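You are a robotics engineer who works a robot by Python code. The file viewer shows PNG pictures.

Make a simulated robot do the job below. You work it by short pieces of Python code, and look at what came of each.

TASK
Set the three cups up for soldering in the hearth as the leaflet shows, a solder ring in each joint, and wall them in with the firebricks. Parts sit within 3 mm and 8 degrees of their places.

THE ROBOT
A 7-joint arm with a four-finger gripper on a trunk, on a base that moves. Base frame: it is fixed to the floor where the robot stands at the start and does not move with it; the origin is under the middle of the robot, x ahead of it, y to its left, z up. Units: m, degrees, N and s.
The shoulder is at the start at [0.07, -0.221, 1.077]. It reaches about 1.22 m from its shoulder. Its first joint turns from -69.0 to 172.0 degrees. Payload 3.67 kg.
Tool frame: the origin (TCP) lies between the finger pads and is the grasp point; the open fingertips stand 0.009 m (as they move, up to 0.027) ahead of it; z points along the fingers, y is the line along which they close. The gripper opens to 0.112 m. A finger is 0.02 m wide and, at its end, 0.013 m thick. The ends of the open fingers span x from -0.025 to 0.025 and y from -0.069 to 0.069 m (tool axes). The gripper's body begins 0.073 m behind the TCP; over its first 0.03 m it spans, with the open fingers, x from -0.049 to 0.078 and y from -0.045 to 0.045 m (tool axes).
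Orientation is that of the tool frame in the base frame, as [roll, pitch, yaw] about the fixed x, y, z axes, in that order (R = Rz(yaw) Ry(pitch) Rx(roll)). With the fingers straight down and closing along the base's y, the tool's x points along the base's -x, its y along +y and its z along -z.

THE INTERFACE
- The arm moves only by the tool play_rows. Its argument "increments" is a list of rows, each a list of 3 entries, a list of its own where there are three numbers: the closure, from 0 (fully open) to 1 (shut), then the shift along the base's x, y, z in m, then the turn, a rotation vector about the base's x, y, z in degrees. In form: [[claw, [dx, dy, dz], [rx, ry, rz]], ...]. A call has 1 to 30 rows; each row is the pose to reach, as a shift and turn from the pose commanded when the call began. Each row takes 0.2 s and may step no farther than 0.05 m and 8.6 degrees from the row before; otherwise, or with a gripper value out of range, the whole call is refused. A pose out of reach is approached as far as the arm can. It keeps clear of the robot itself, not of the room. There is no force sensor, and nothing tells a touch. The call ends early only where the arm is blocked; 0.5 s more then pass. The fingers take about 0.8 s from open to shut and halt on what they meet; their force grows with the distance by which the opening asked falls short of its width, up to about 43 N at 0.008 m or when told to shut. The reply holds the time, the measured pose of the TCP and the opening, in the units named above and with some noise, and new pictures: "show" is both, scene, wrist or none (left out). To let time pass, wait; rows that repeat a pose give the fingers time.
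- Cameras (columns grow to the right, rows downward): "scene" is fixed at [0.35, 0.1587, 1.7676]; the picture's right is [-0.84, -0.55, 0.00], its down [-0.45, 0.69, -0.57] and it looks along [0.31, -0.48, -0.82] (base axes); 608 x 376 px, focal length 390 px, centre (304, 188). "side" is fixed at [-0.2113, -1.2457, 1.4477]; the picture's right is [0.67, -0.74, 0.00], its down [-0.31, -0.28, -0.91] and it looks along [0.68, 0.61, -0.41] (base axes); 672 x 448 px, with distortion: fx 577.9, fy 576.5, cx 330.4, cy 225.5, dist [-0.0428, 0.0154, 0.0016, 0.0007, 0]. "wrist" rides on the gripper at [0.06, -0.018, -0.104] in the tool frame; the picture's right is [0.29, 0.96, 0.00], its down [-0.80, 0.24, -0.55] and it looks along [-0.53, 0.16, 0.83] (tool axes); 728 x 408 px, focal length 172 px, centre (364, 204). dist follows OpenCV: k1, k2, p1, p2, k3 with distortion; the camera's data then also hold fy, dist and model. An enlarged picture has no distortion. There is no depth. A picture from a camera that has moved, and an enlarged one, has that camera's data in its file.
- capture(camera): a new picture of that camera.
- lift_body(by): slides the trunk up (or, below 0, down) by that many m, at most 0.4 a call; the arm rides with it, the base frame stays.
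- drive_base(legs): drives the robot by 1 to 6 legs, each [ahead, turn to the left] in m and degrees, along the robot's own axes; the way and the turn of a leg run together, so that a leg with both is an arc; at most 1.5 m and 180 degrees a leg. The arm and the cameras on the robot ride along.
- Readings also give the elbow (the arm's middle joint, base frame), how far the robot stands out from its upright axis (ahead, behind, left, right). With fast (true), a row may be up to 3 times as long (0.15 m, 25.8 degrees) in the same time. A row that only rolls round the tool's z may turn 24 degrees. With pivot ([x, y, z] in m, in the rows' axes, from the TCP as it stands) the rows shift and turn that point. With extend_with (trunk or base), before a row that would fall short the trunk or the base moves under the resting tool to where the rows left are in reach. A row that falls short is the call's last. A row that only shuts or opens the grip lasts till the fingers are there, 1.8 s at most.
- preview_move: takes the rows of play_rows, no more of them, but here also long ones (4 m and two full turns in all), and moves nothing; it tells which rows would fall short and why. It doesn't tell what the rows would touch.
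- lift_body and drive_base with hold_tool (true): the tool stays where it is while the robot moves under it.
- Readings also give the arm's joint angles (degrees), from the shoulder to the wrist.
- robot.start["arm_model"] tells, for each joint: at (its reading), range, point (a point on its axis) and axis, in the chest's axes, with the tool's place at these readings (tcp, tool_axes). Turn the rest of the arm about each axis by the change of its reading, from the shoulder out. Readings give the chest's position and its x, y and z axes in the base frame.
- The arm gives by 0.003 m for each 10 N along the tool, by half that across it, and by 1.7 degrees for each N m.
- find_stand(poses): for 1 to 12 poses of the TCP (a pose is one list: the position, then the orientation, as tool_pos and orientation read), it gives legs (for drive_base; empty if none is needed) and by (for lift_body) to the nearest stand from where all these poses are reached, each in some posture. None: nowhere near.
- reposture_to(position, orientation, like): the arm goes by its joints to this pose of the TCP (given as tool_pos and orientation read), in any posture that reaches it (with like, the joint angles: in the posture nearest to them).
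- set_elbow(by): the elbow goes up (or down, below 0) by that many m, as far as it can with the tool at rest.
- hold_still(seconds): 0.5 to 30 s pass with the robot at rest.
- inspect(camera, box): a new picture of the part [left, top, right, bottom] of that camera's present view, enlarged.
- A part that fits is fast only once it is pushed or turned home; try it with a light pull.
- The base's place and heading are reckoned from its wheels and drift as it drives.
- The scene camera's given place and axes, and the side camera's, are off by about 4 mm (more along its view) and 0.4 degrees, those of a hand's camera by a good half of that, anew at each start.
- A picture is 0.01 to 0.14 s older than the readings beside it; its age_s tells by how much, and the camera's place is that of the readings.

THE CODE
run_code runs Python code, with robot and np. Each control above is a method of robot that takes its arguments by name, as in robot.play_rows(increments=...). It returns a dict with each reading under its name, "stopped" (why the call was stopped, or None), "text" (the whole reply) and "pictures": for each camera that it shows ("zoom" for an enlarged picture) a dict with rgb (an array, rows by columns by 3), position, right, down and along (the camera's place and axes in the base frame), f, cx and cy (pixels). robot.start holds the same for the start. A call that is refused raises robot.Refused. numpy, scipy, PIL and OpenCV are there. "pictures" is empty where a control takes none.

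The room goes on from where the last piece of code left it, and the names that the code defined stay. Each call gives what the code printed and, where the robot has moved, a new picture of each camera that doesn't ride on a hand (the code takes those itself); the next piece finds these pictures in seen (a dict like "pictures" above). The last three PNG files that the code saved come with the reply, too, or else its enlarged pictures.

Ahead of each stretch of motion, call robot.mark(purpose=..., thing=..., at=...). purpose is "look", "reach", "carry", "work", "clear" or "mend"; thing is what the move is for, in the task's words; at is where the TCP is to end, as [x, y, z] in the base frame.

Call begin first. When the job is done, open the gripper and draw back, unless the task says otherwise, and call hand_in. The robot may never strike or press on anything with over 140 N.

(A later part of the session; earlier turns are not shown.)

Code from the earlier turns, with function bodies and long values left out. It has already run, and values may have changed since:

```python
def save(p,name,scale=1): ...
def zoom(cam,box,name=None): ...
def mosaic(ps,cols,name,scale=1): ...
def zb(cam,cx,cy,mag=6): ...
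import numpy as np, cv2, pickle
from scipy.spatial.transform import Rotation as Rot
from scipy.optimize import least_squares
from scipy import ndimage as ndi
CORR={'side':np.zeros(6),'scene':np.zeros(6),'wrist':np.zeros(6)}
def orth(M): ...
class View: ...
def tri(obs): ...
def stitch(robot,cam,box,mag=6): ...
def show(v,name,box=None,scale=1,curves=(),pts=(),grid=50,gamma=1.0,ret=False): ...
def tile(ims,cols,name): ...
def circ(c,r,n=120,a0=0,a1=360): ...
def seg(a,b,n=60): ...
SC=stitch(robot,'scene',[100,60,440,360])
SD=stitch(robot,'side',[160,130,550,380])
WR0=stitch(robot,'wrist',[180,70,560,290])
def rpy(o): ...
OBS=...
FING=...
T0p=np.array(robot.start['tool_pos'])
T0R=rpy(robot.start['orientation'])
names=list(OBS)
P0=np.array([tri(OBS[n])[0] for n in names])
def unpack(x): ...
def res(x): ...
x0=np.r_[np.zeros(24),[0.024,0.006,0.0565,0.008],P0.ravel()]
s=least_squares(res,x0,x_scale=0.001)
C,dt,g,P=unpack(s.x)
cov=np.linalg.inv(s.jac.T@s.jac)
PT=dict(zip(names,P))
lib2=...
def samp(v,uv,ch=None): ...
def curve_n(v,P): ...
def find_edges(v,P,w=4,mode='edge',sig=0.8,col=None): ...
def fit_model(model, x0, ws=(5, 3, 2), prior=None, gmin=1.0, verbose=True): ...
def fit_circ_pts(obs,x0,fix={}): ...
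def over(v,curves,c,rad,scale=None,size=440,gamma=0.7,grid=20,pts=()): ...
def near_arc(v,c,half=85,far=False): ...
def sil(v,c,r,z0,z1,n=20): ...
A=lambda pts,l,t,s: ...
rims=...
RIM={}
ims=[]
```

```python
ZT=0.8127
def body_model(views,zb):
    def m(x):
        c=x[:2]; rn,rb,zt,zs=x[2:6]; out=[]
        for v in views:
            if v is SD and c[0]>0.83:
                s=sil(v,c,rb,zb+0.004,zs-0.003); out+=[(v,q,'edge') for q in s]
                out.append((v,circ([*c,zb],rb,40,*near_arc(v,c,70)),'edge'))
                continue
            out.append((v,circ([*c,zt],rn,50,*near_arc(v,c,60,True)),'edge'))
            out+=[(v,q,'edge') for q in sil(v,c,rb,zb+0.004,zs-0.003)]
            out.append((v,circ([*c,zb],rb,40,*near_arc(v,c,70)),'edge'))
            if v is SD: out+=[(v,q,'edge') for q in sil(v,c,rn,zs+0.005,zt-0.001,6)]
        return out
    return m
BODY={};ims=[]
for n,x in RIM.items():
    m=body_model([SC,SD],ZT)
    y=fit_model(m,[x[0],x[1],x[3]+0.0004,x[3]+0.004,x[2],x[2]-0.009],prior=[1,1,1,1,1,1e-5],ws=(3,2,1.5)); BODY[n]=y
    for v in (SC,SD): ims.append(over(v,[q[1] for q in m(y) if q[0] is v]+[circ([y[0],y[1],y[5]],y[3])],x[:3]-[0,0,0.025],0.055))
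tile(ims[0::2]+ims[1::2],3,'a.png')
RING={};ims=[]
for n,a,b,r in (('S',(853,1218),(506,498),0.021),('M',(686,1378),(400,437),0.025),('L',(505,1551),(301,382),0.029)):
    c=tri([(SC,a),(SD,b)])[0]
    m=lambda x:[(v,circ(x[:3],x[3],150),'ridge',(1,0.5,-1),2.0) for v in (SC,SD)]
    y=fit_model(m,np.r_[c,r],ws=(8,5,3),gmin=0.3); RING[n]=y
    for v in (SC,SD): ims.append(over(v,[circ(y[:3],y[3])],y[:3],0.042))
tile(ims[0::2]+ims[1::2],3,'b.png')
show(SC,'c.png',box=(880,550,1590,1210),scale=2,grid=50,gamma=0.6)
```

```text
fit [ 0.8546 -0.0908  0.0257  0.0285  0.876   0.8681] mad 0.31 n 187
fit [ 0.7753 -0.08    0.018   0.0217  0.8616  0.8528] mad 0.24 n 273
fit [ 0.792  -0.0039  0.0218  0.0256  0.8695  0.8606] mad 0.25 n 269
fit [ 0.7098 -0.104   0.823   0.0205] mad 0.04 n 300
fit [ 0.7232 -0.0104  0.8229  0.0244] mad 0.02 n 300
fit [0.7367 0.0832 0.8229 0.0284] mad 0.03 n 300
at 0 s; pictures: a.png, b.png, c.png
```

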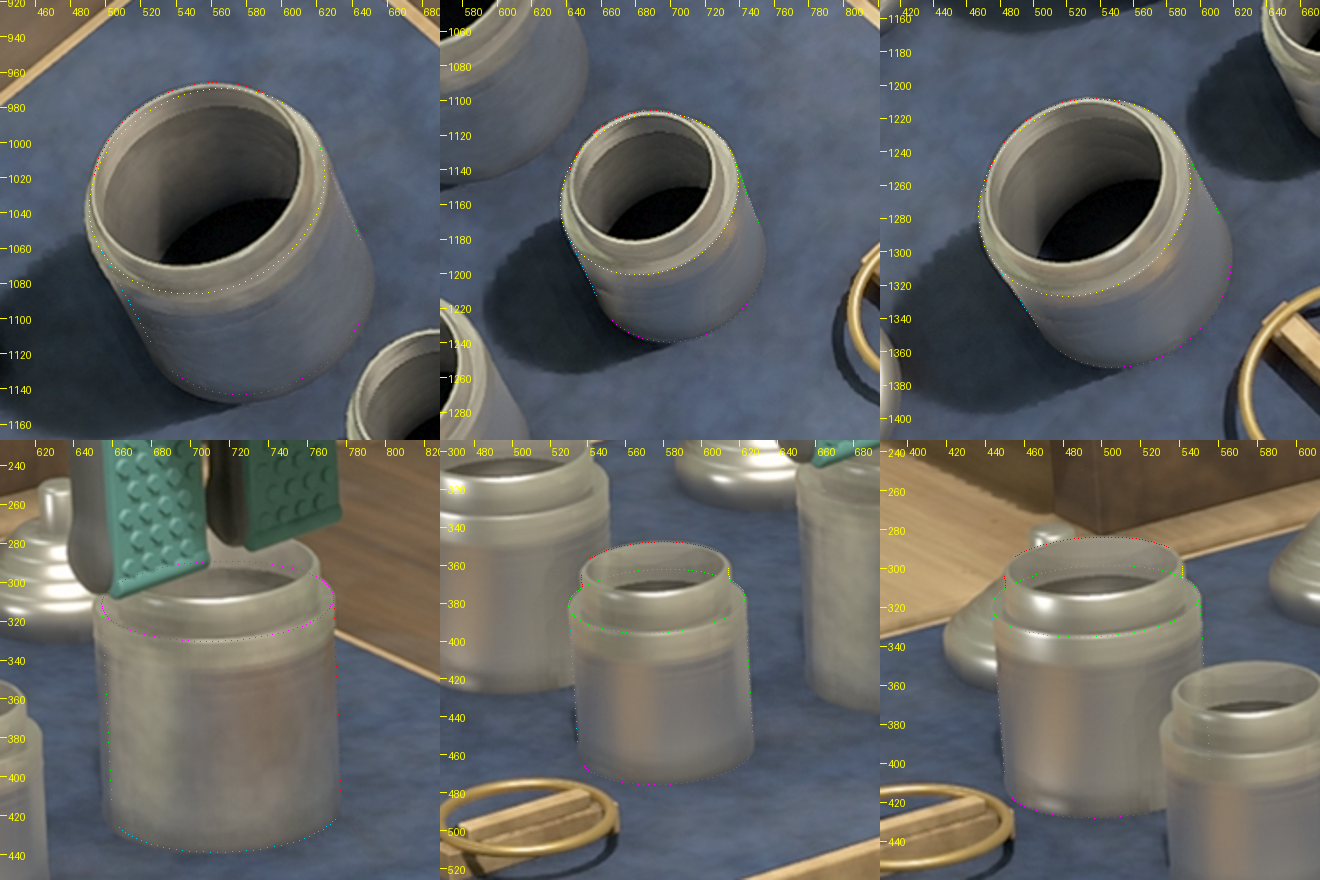

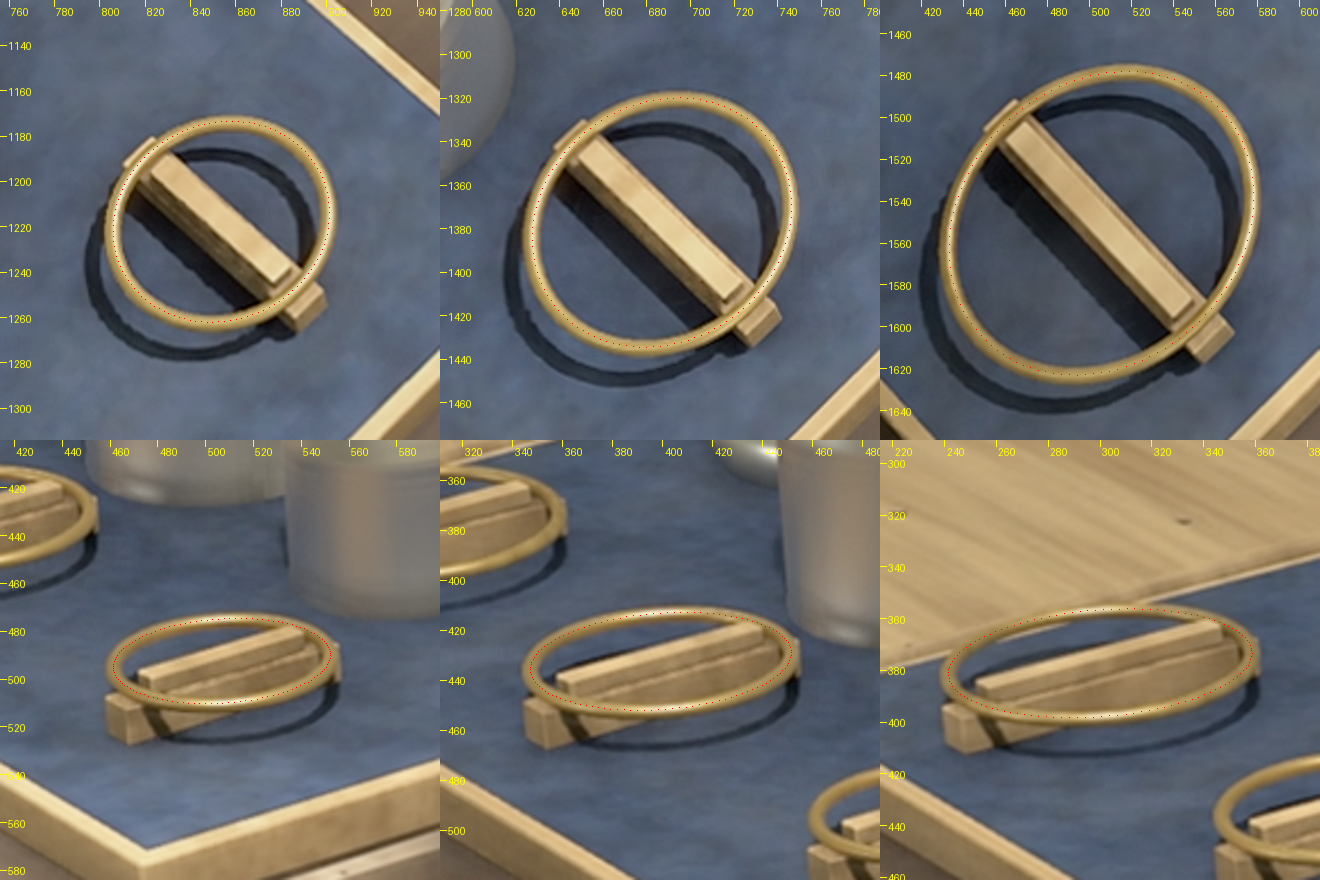

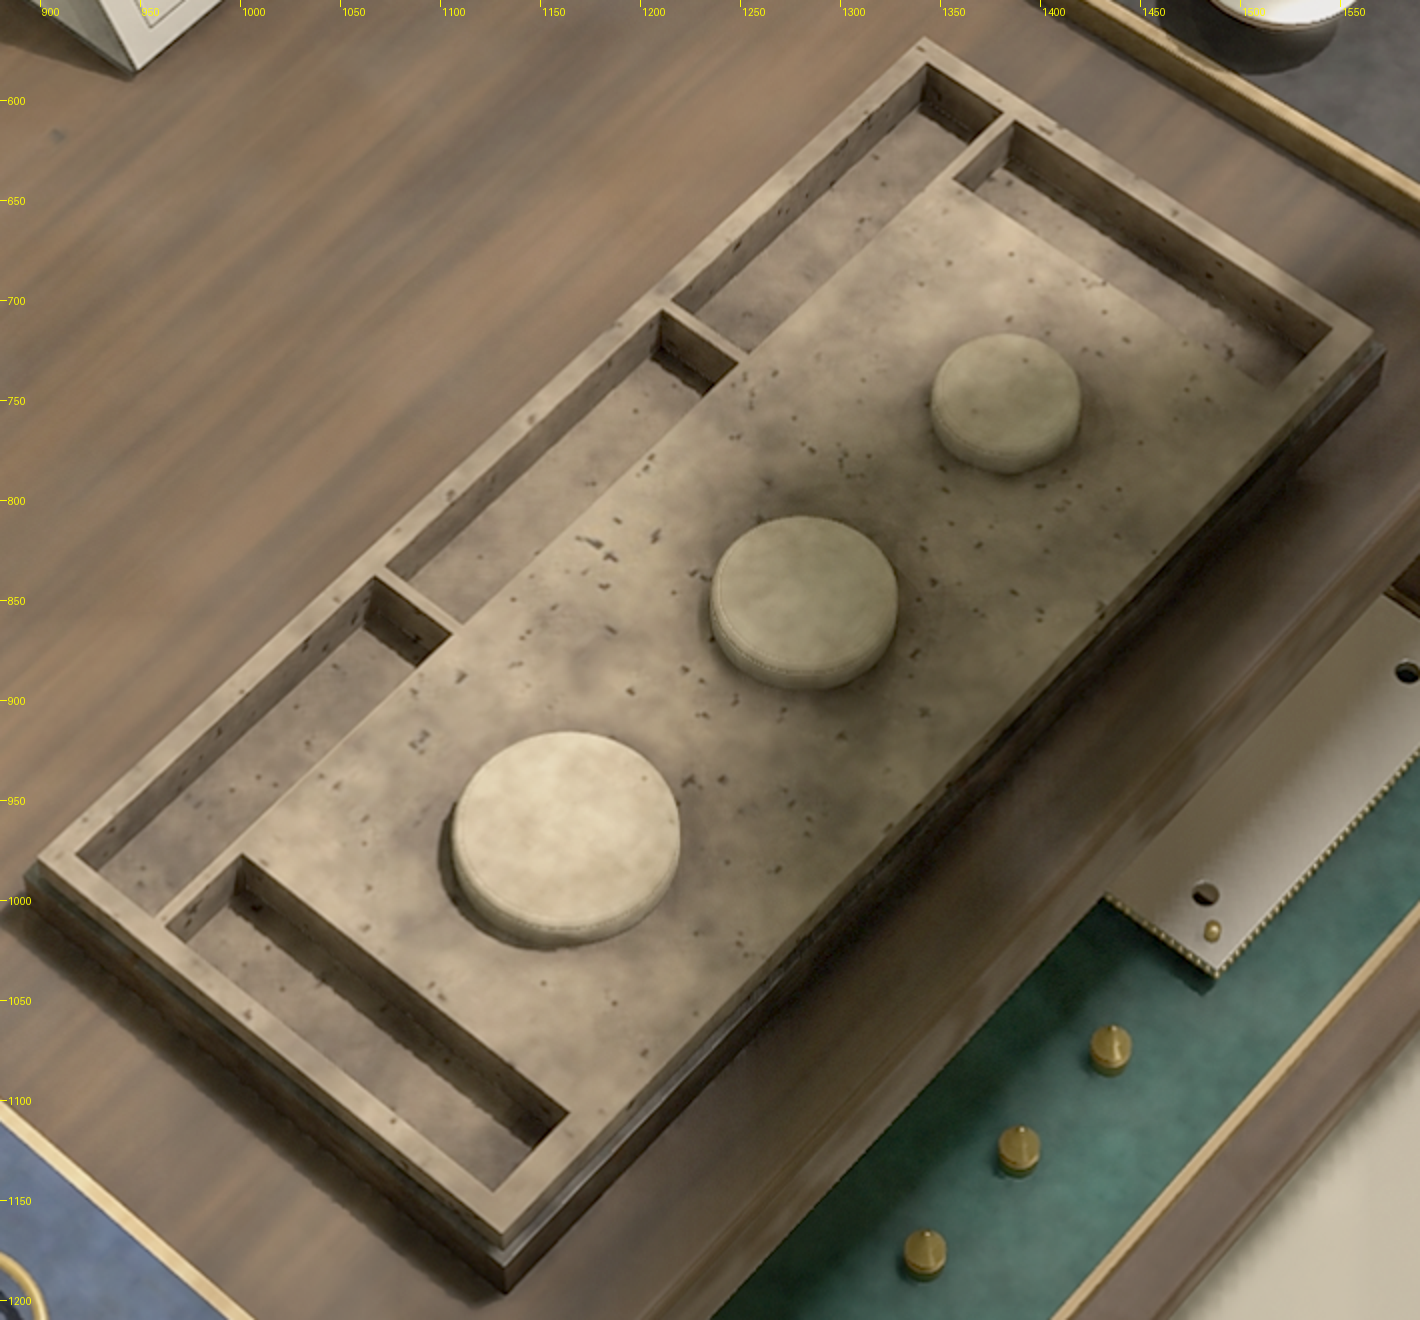

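```python
BODY['L']=fit_model(body_model([SC,SD],ZT),[0.8548,-0.0905,0.0258,0.0296,0.8773,0.8684],prior=[1,1,1,1,1,1e-5],ws=(1.5,1.5))
for n in RING:
    m=lambda x:[(v,circ(x[:3],x[3]+s*x[4],150),'edge',(1,0.5,-1)) for v in (SC,) for s in (1,-1)]
    y=fit_model(m,np.r_[RING[n][:4],0.0018],ws=(2,1.5),prior=[1,1,1e-6,1,1])
ZH=0.8247
o=PT['hFL']; ex=(PT['hBL']-PT['hFL']+PT['hBR']-PT['hFR']); ex[2]=0; ex/=np.linalg.norm(ex)
ey=(PT['hFL']-PT['hFR']+PT['hBL']-PT['hBR']); ey[2]=0; ey/=np.linalg.norm(ey)
print(np.degrees(np.arctan2(ex[1],ex[0])),np.degrees(np.arctan2(ey[1],ey[0]))-90)
HC=np.mean([PT[k] for k in('hFL','hFR','hBL','hBR')],0); HA=np.arctan2(ey[1],ey[0])-np.pi/2
def H2W(p,HC=None,HA=None):
    HC=globals()['HC'] if HC is None else HC; HA=globals()['HA'] if HA is None else HA
    return np.array(HC)+np.asarray(p,float)@Rot.from_euler('z',HA).as_matrix().T
def W2H(p): return (np.asarray(p)-HC)@Rot.from_euler('z',HA).as_matrix()
for n,p in dict(a=(927,63),b=(1002,113),c=(748,354),d=(672,301),e=(663,310),f=(739,363),g=(462,625),h=(385,567),i=(375,576),j=(452,634),k=(153,917),l=(76,855),m=(243,854),n=(570,1112),o=(494,1192),p=(163,920),q=(1015,121),r=(1333,328),s=(1270,388),t=(953,178)).items():
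    print(n,W2H(SC.onz(np.array([880+p[0]/2,550+p[1]/2]),ZH)))
print('depth',[W2H(SC.onz(np.array([880+920/2,550+98/2]),z)) for z in (0.8147,0.8127,0.8107,0.8087)])
print([W2H(PT[k]) for k in('hFL','hFR','hBL','hBR')])
show(SD,'a.png',box=(560,520,1060,820),scale=2.7,gamma=0.6)
show(WR0,'b.png',box=(1150,720,1500,960),scale=3,gamma=0.6)
```

```text
fit [ 0.8541 -0.09    0.0256  0.0296  0.8772  0.8684] mad 0.18 n 195
fit [ 0.7098 -0.1038  0.823   0.0205  0.0014] mad 0.10 n 287
fit [ 0.7233 -0.0102  0.8229  0.0244  0.0014] mad 0.13 n 291
fit [0.7368 0.0834 0.8229 0.0284 0.0014] mad 0.13 n 293
-7.544913919256275 -7.5150037827591945
a [ 0.0659 -0.155   0.    ]
b [ 0.0409 -0.1548  0.    ]
c [ 0.0408 -0.0541  0.    ]
d [ 0.0656 -0.0541  0.    ]
e [ 0.0655 -0.0505  0.    ]
f [ 0.0407 -0.0505  0.    ]
g [0.0407 0.0508 0.    ]
h [0.0658 0.0507 0.    ]
i [0.0658 0.0542 0.    ]
j [0.0408 0.0543 0.    ]
k [0.0408 0.1552 0.    ]
l [0.0656 0.1552 0.    ]
m [0.0367 0.1299 0.    ]
n [-0.0638  0.1297  0.    ]
o [-0.0641  0.1552  0.    ]
p [0.0385 0.1542 0.    ]
q [ 0.0367 -0.1549  0.    ]
r [-0.0639 -0.1552  0.    ]
s [-0.063  -0.1303  0.    ]
t [ 0.0371 -0.1301  0.    ]
depth [array([ 0.0647, -0.1514, -0.01  ]), array([ 0.0657, -0.1527, -0.012 ]), array([ 0.0666, -0.154 , -0.014 ]), array([ 0.0676, -0.1553, -0.016 ])]
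[array([-0.0721,  0.1615,  0.    ]), array([-0.0722, -0.1614, -0.0001]), array([0.0721, 0.1613, 0.    ]), array([ 0.0722, -0.1614, -0.    ])]
at 0 s; pictures: a.png, b.png
```

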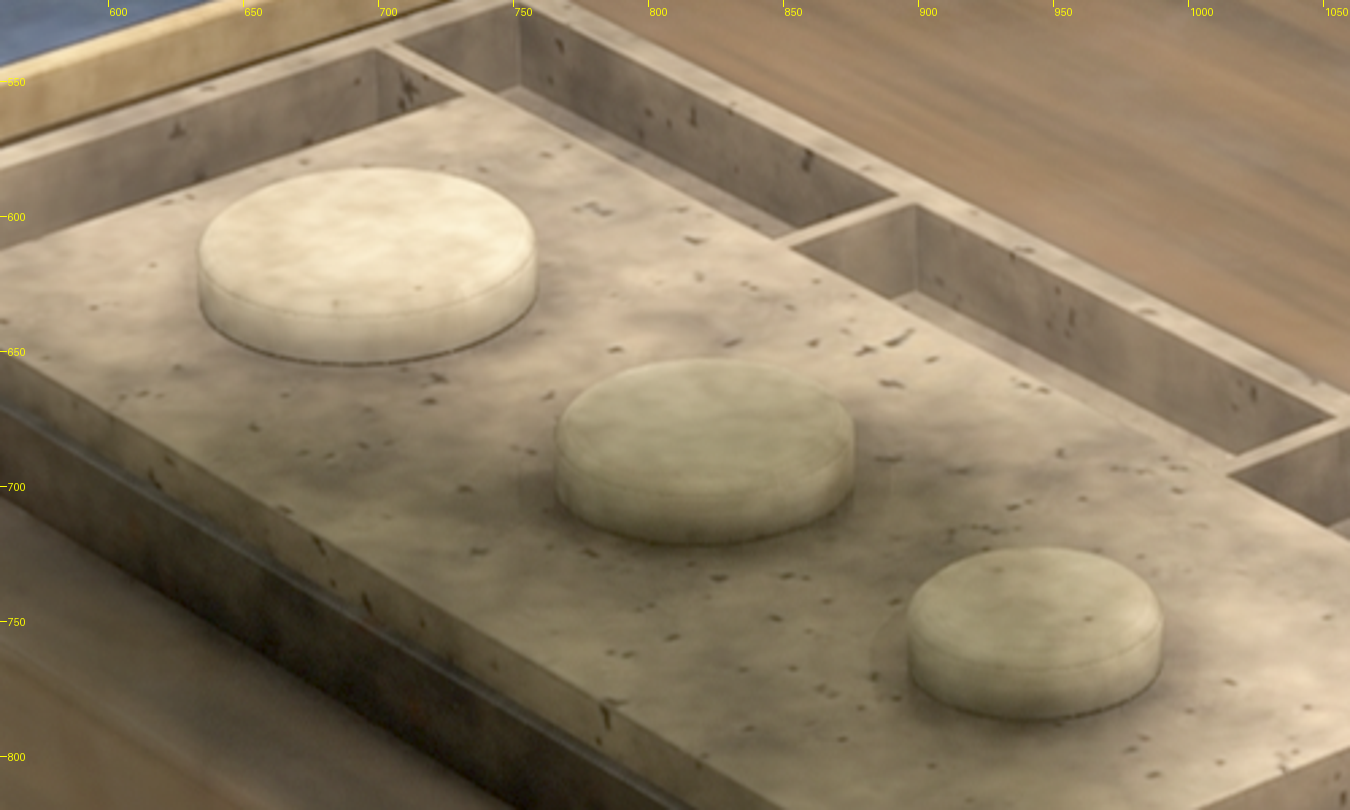

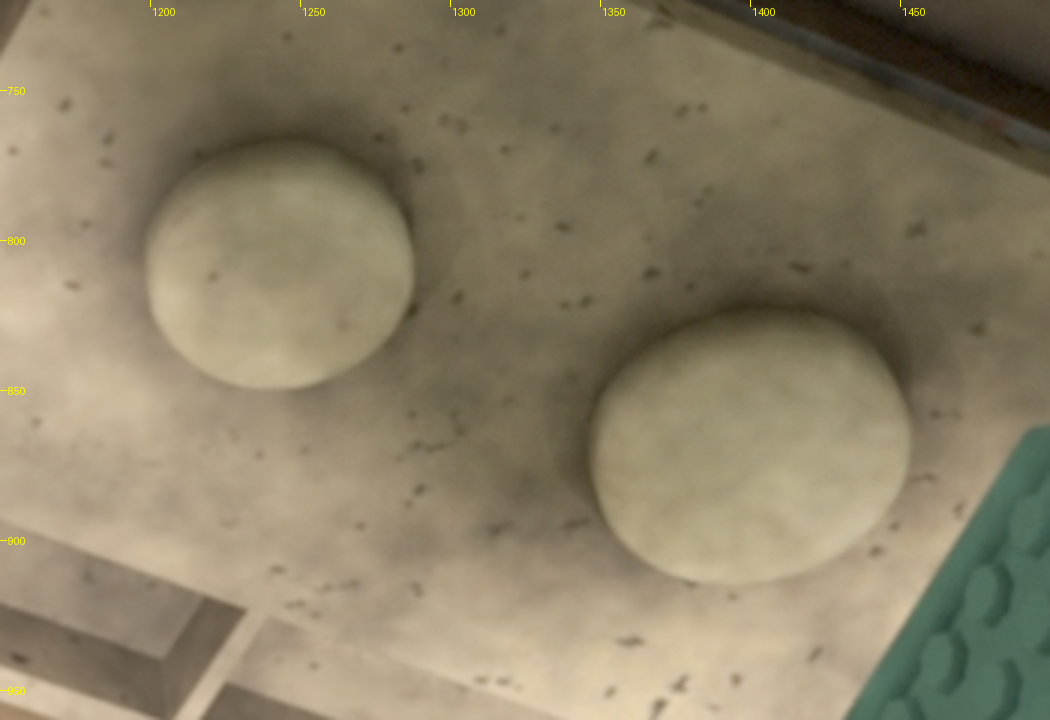

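```python
def plug_model(views):
    def m(x):
        c=x[:2]; r,h,ch=x[2:5]; out=[]
        for v in views:
            out.append((v,circ([*c,ZH+h],r-ch,50,*near_arc(v,c,60,True)),'edge'))
            out.append((v,circ([*c,ZH],r,60,*near_arc(v,c,88)),'edge'))
            if v is SD: out+=[(v,q,'edge') for q in sil(v,c,r,ZH+0.001,ZH+0.005,8)]
        return out
    return m
PLUG={};ims=[]
for n,a,b,r in (('L',(1163,968),(696,618),0.0245),('M',(1282,851),(821,687),0.0205),('S',(1383,751),(943,754),0.0165)):
    c=tri([(SC,a),(SD,b)])[0]
    m=plug_model([SC,SD]); y=fit_model(m,[c[0],c[1],r,0.008,0.001],ws=(5,3,2)); PLUG[n]=y; print(W2H([*y[:2],ZH]))
    for v in (SC,SD): ims.append(over(v,[q[1] for q in m(y) if q[0] is v],[*y[:2],ZH],0.035))
tile(ims[0::2]+ims[1::2],3,'a.png')
show(SC,'b.png',box=(1340,80,1860,640),scale=2.4,gamma=0.7,grid=20)
show(SD,'c.png',box=(1160,640,2120,1280),scale=1.5,gamma=0.8,grid=50)
```

```text
fit [ 0.6654 -0.2775  0.0244  0.0102  0.0002] mad 0.43 n 226
[-0.0182  0.079   0.    ]
fit [ 0.6541 -0.3613  0.0198  0.0083 -0.0017] mad 0.35 n 216
[-0.0184 -0.0055  0.    ]
fit [ 0.6446 -0.4367  0.0173  0.0095  0.0005] mad 0.34 n 235
[-0.0179 -0.0816  0.    ]
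at 0 s; pictures: a.png, b.png, c.png
```

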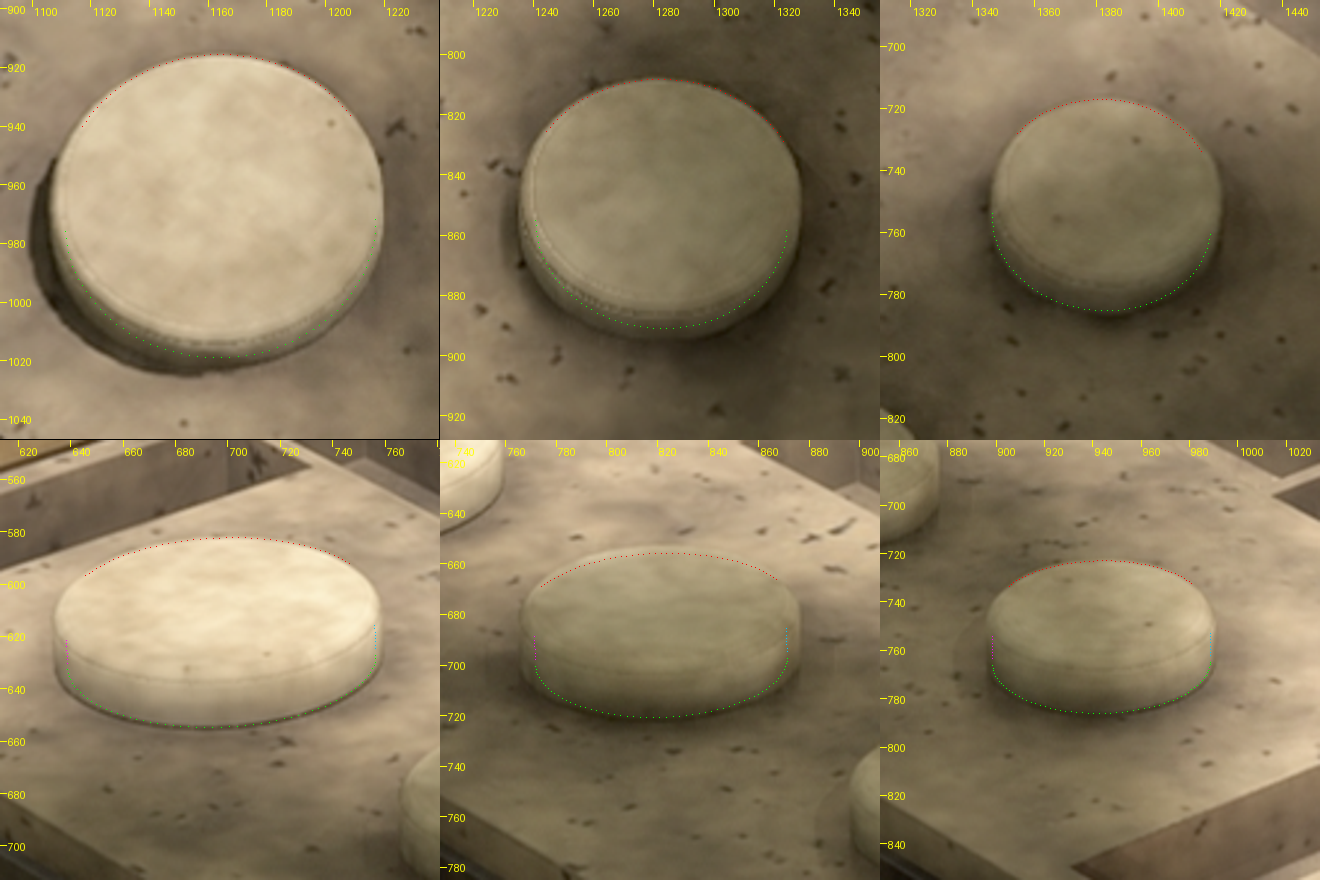

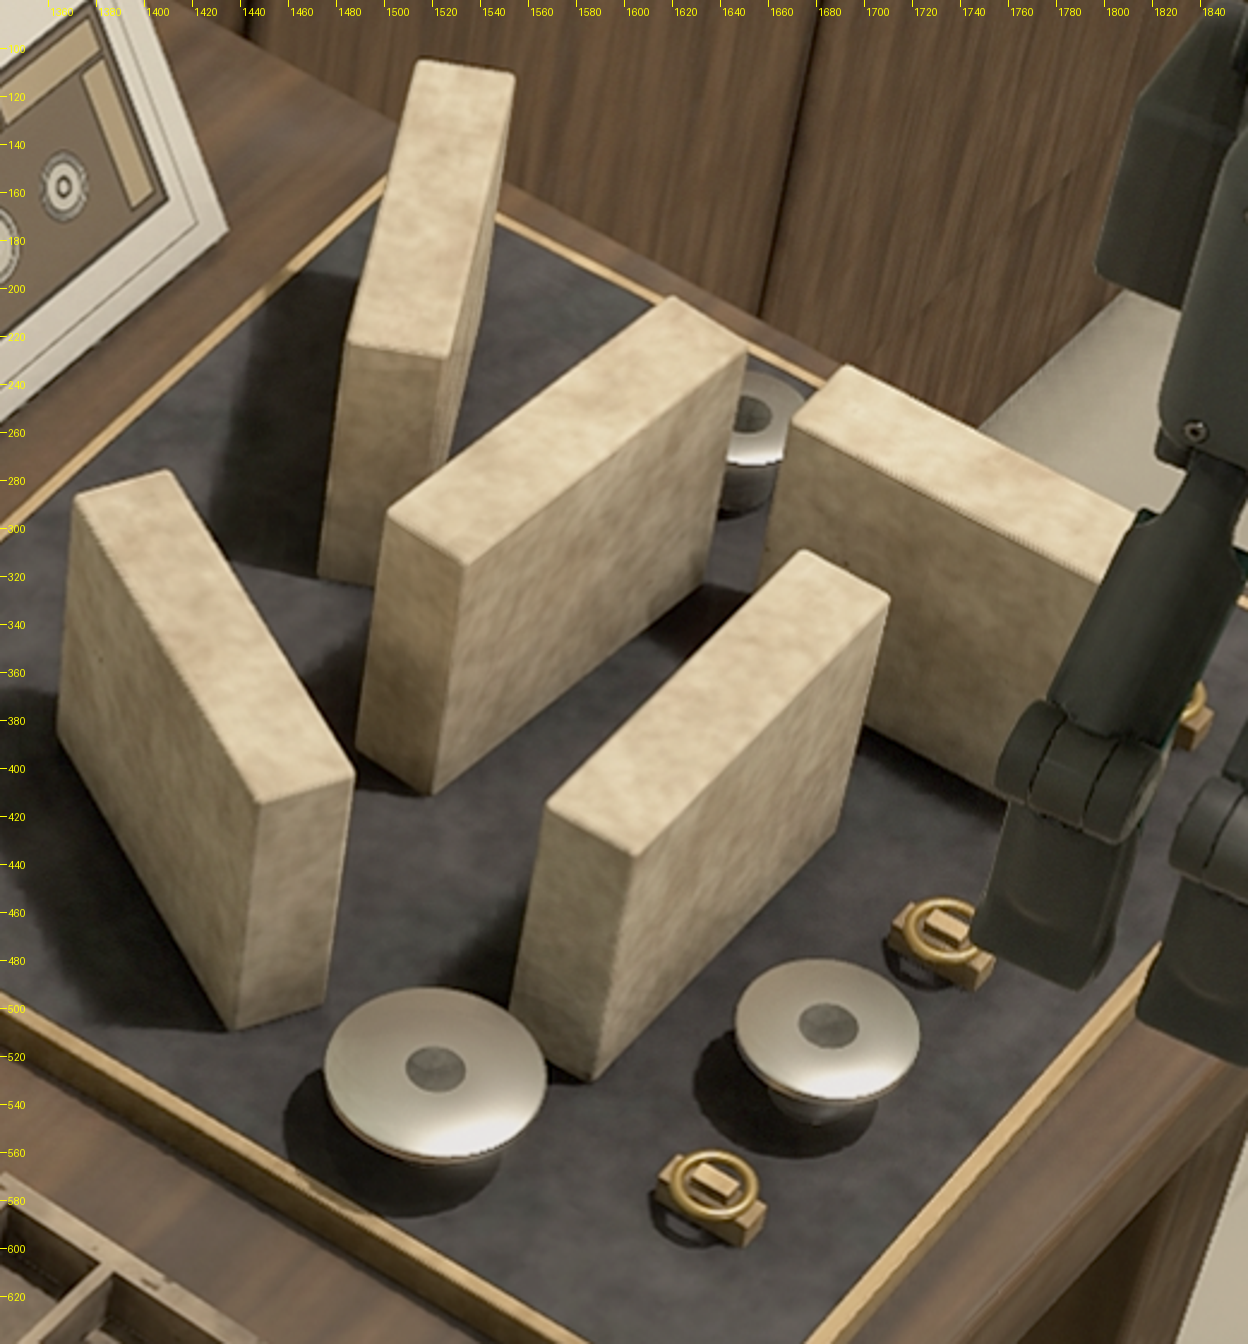

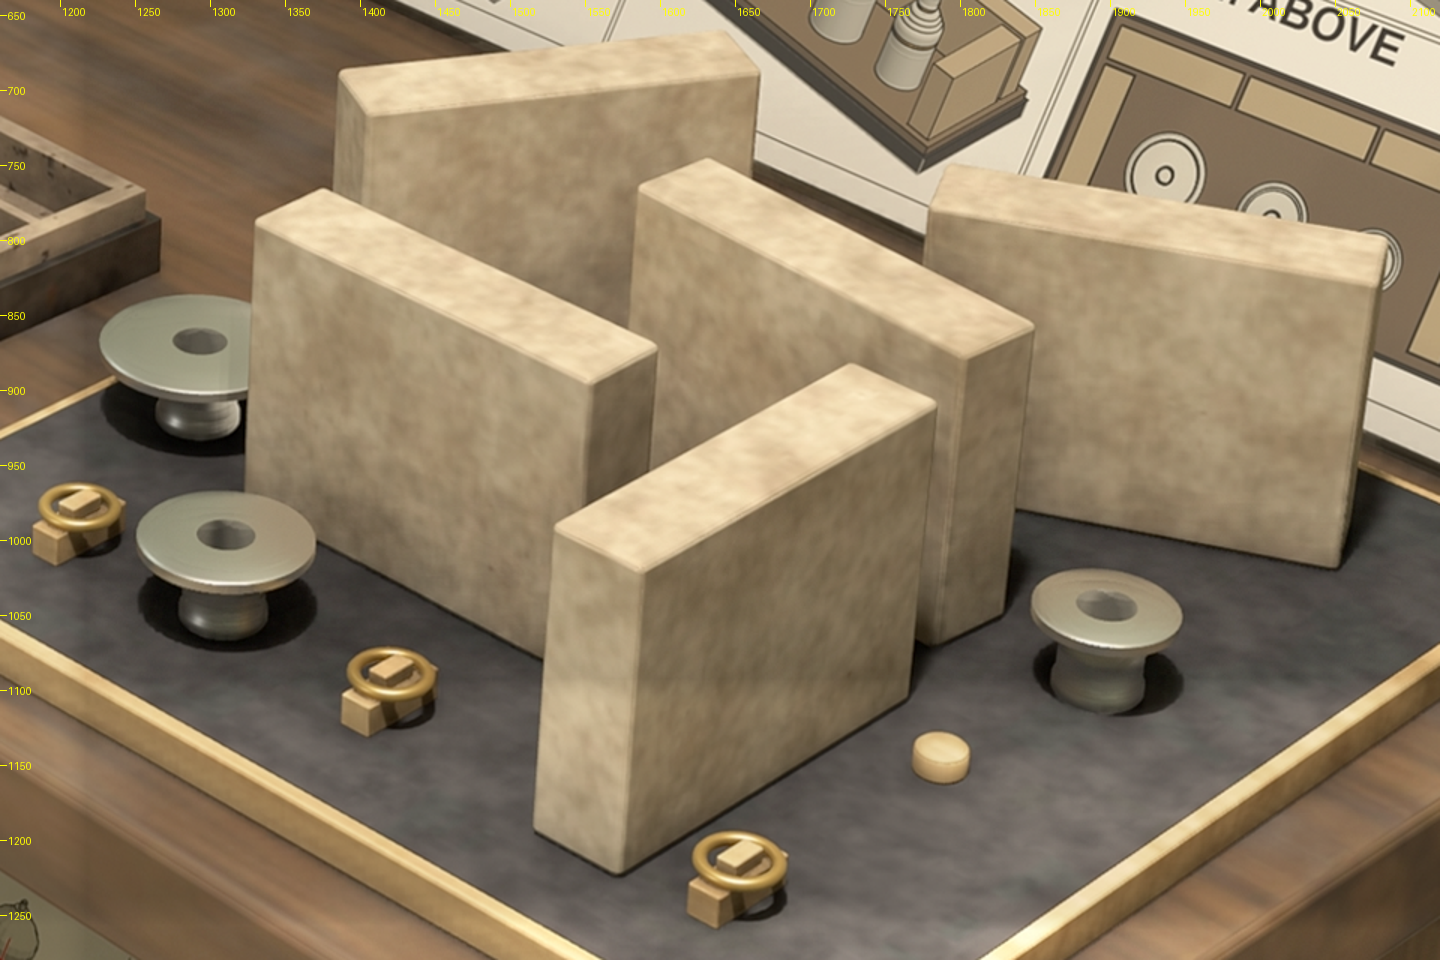

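```python
ims=[]
for n,r in (('L',0.026),('M',0.022),('S',0.018)):
    m=plug_model([SC,SD]); y=fit_model(m,[*PLUG[n][:2],r,0.010,0.001],ws=(2,1.5,1.5)); PLUG[n]=y; print(W2H([*y[:2],ZH]))
    for v in (SC,SD): ims.append(over(v,[q[1] for q in m(y) if q[0] is v],[*y[:2],ZH],0.035))
tile(ims[0::2]+ims[1::2],3,'a.png')
b=lambda x,y:np.array([1340+x/2.4,80+y/2.4]); c_=lambda x,y:np.array([1160+x/1.5,640+y/1.5])
BR0={'A':[(b(74,495),c_(724,29)),(b(170,469),c_(761,72)),(b(356,773),c_(369,116)),(b(258,804),c_(339,70))],
 'B':[(b(546,805),c_(324,187)),(b(804,547),c_(658,346)),(b(891,597),c_(592,385)),(b(635,857),c_(255,219))],
 'C':[(b(387,512),c_(708,157)),(b(673,295),c_(1035,325)),(b(747,349),c_(964,360)),(b(463,566),c_(639,185))],
 'D':[(b(347,343),c_(948,163)),(b(417,58),c_(1388,238)),(b(516,73),c_(1375,288)),(b(447,358),c_(929,210))],
 'E':[(b(791,422),c_(852,362)),(b(847,364),c_(936,402)),(None,c_(640,572)),(None,c_(555,526))]}
BRICK={}
for n,L in BR0.items():
    Ps=[]
    for a,d in L:
        if a is not None: P,r=tri([(SC,a),(SD,d)])
        else: P=SD.onz(d,Ps[0][2])
        Ps.append(P)
    Ps=np.array(Ps); e=np.roll(Ps,-1,0)-Ps; ln=np.linalg.norm(e,axis=1); i=ln.argmax(); d=e[i]-e[(i+2)%4]
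    ang=(np.degrees(np.arctan2(d[1],d[0]))+90)%180-90
    BRICK[n]=np.r_[Ps.mean(0),ang]; print(n,BRICK[n],ln,Ps[:,2])
FOOT={};ims=[]
for n,a,d,r in (('L',b(436,1070),c_(200,341),0.023),('M',b(828,1026),c_(226,535),0.020),('S',b(748,413),c_(1106,605),0.016)):
    c=tri([(SC,a),(SD,d)])[0]; print(n,c)
    def m(x):
        o=[(v,circ(x[:3],x[4],60),'edge') for v in (SC,SD)]
        o.append((SD,circ(x[:3],x[3],60,*near_arc(SD,x,80,True)),'edge'))
        if n!='S': o.append((SC,circ(x[:3],x[3],60,*near_arc(SC,x,85,True)),'edge'))
        return o
    y=fit_model(m,np.r_[c,r+0.001,0.0065],ws=(6,3,2)); FOOT[n]=y
    for v in (SC,SD): ims.append(over(v,[q[1] for q in m(y) if q[0] is v]+[circ([*y[:2],ZT],0.010)],y[:3],0.035))
tile(ims[0::2]+ims[1::2],3,'b.png')
SR={};ims=[]
for n,obs in (('1',[(SC,b(714,1186)),(SD,c_(80,507)),(WR0,(846,577))]),('2',[(SC,b(946,931)),(SD,c_(391,673))]),('3',[(SD,c_(740,861)),(WR0,(278,357))])):
    c=tri(obs)[0]
    m=lambda x:[(v,circ(x[:3],x[3],80),'ridge',(1,0.5,-1),2.5) for v,_ in obs]
    y=fit_model(m,np.r_[c,0.0085],ws=(4,3),gmin=0.3); SR[n]=y
    for v,_ in obs[:2]: ims.append(over(v,[circ(y[:3],y[3])],y[:3],0.02,grid=10))
tile(ims[0::2]+ims[1::2],3,'c.png')
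print('peg',SD.onz(c_(941,746),ZT+0.007))
```

```text
fit [ 0.6651 -0.2768  0.0259  0.0096  0.0007] mad 0.18 n 223
[-0.0186  0.0797  0.    ]
fit [ 0.6544 -0.361   0.0218  0.0099  0.001 ] mad 0.26 n 222
[-0.0182 -0.0052  0.    ]
fit [ 0.6445 -0.4367  0.0173  0.0095  0.0005] mad 0.30 n 233
[-0.018  -0.0816  0.    ]
A [  0.7402  -0.6357   0.8878 -35.5489] [0.0233 0.0985 0.0233 0.0987] [0.8883 0.8879 0.8874 0.8878]
B [ 0.6388 -0.6789  0.8877 83.6932] [0.099  0.0225 0.0995 0.0229] [0.8879 0.8882 0.8872 0.8877]
C [ 0.7059 -0.7348  0.8876 78.2834] [0.099  0.0223 0.0988 0.0223] [0.888  0.8881 0.8866 0.8875]
D [  0.7675  -0.7824   0.8877 -70.1886] [0.0992 0.0237 0.099  0.023 ] [0.8877 0.8881 0.8877 0.8872]
E [ 0.6154 -0.7706  0.8879 -5.7228] [0.0228 0.0988 0.023  0.0981] [0.8878 0.8882 0.8878 0.8878]
L [ 0.6565 -0.5965  0.8344]
fit [ 0.6565 -0.5966  0.8343  0.0235  0.0065] mad 0.22 n 239
M [ 0.591  -0.6546  0.8344]
fit [ 0.591  -0.6547  0.8344  0.0195  0.0065] mad 0.24 n 240
S [ 0.6942 -0.8159  0.8352]
fit [ 0.6947 -0.8158  0.8345  0.0154  0.0064] mad 0.25 n 174
fit [ 0.5941 -0.6106  0.823   0.0082] mad 0.15 n 240
fit [ 0.5847 -0.7049  0.8232  0.0082] mad 0.12 n 143
fit [ 0.575  -0.7992  0.8235  0.0082] mad 0.18 n 136
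peg [ 0.6436 -0.8063  0.8197]
at 0 s; pictures: a.png, b.png, c.png
```

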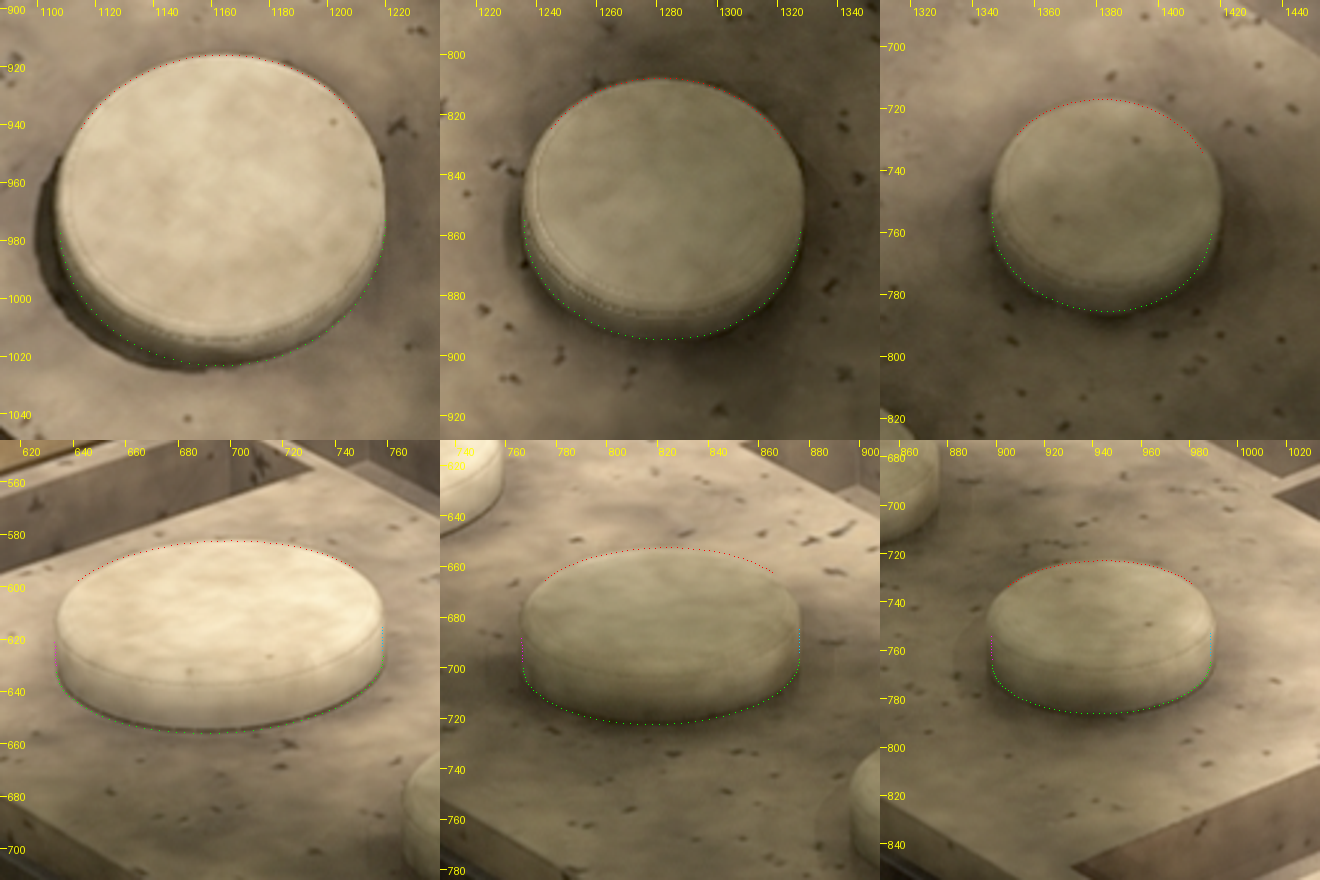

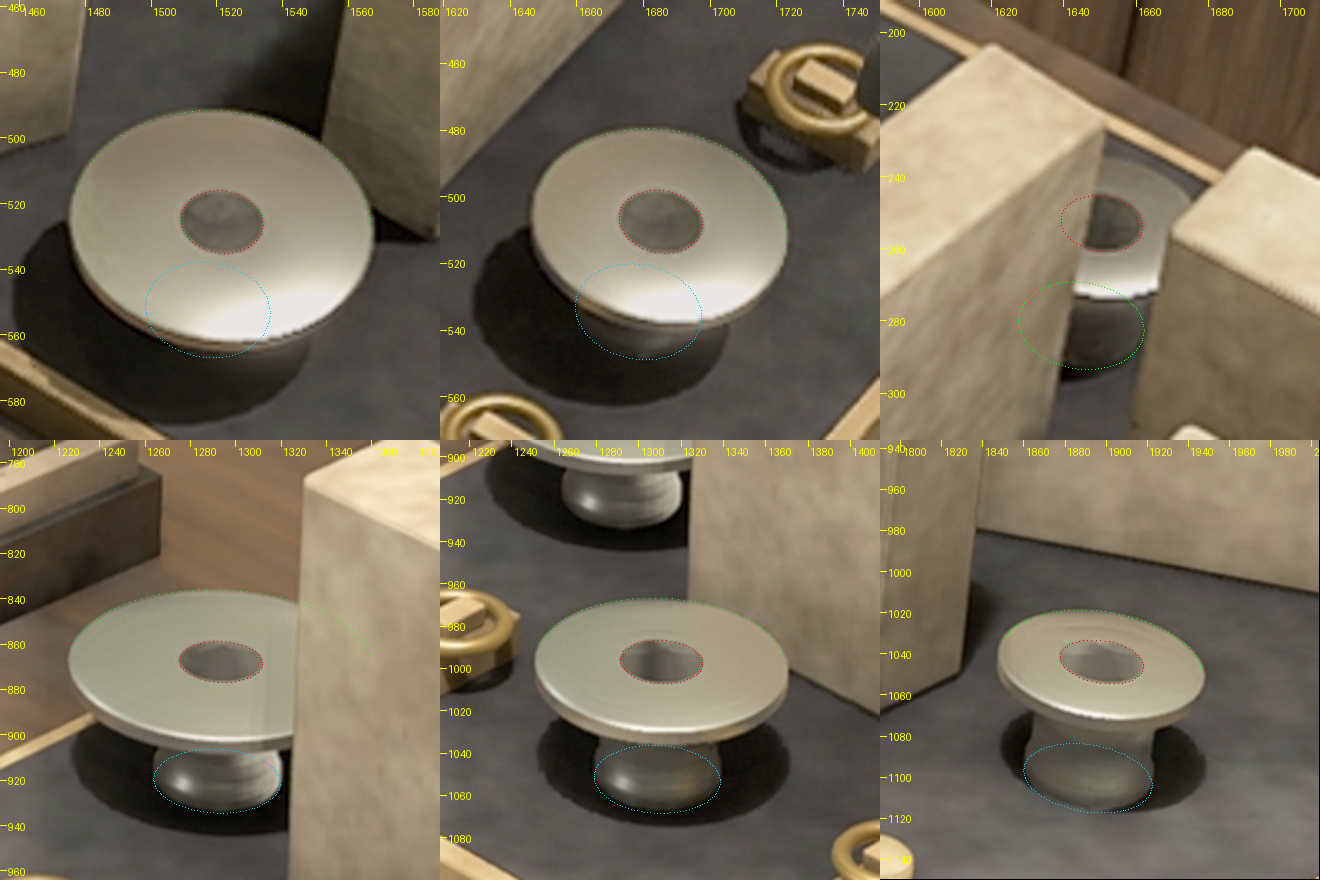

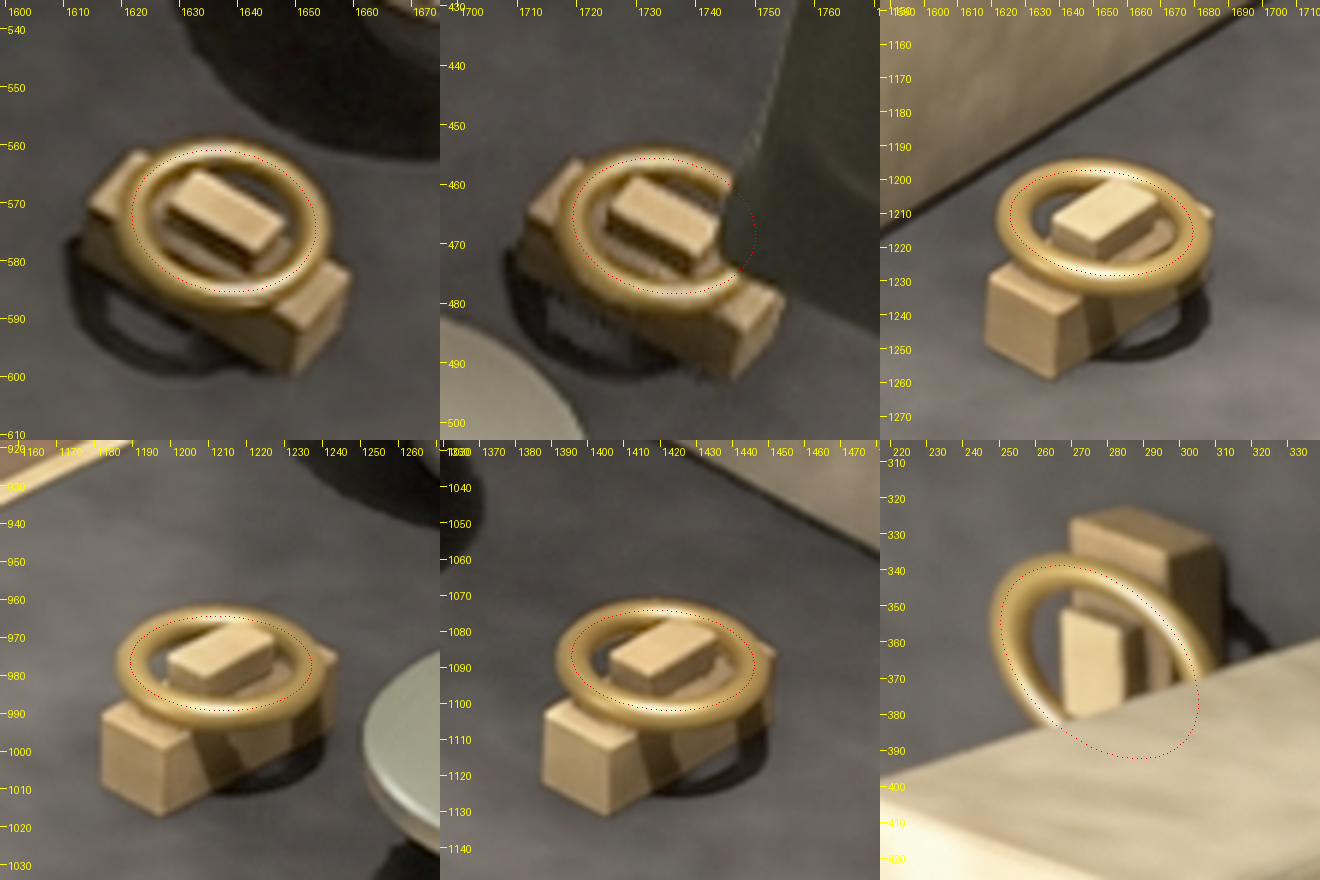

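```python
tile([show(SD,None,box=(1440,220,1730,460),scale=2.4,ret=True,grid=0),show(SD,None,box=(1590,510,1880,750),scale=2.4,ret=True,grid=0),show(SD,None,box=(1680,330,1970,570),scale=2.4,ret=True,grid=0),show(SD,None,box=(1980,420,2270,660),scale=2.4,ret=True,grid=0)],2,'a.png')
d=lambda x,y:np.array([150+x/2.6,1050+y/2.6]); e=lambda x,y:np.array([400+x/3.2,230+y/3.2])
print('pin S',tri([(SC,d(553,127)),(SD,e(745,65))]))
print('pin L',tri([(SC,d(447,815)),(SD,e(238,161))]))
DOME={};ims=[]
for n,uv,r in (('S',d(608,215),0.0215),('M',d(260,485),0.0255),('L',d(505,890),0.0295)):
    c=SC.onz(uv,ZT+0.005)
    def m(x):
        return [(SC,circ([x[0],x[1],ZT+0.005],x[2],100,*near_arc(SC,x,125)),'edge')]
    y=fit_model(m,[c[0],c[1],r],ws=(6,3,2)); DOME[n]=y
    for v in (SC,SD): ims.append(over(v,[circ([y[0],y[1],ZT+0.005],y[2]),circ([y[0],y[1],ZT+0.036],0.0055),circ([y[0],y[1],ZT+0.025],0.0055)],[y[0],y[1],ZT+0.012],0.04))
tile(ims[0::2]+ims[1::2],3,'b.png')
```

```text
pin S (array([ 0.8838, -0.0128,  0.8783]), [array([ 8.9, 20.4]), array([ 14.8, -11.2])])
pin L (array([0.8399, 0.0711, 0.8484]), [array([0. , 0.1]), array([ 0., -0.])])
fit [ 0.9145 -0.0241  0.0217] mad 0.33 n 79
fit [0.9268 0.0441 0.0258] mad 0.44 n 99
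fit [0.8415 0.0713 0.03  ] mad 0.30 n 85
at 0 s; pictures: a.png, b.png
```

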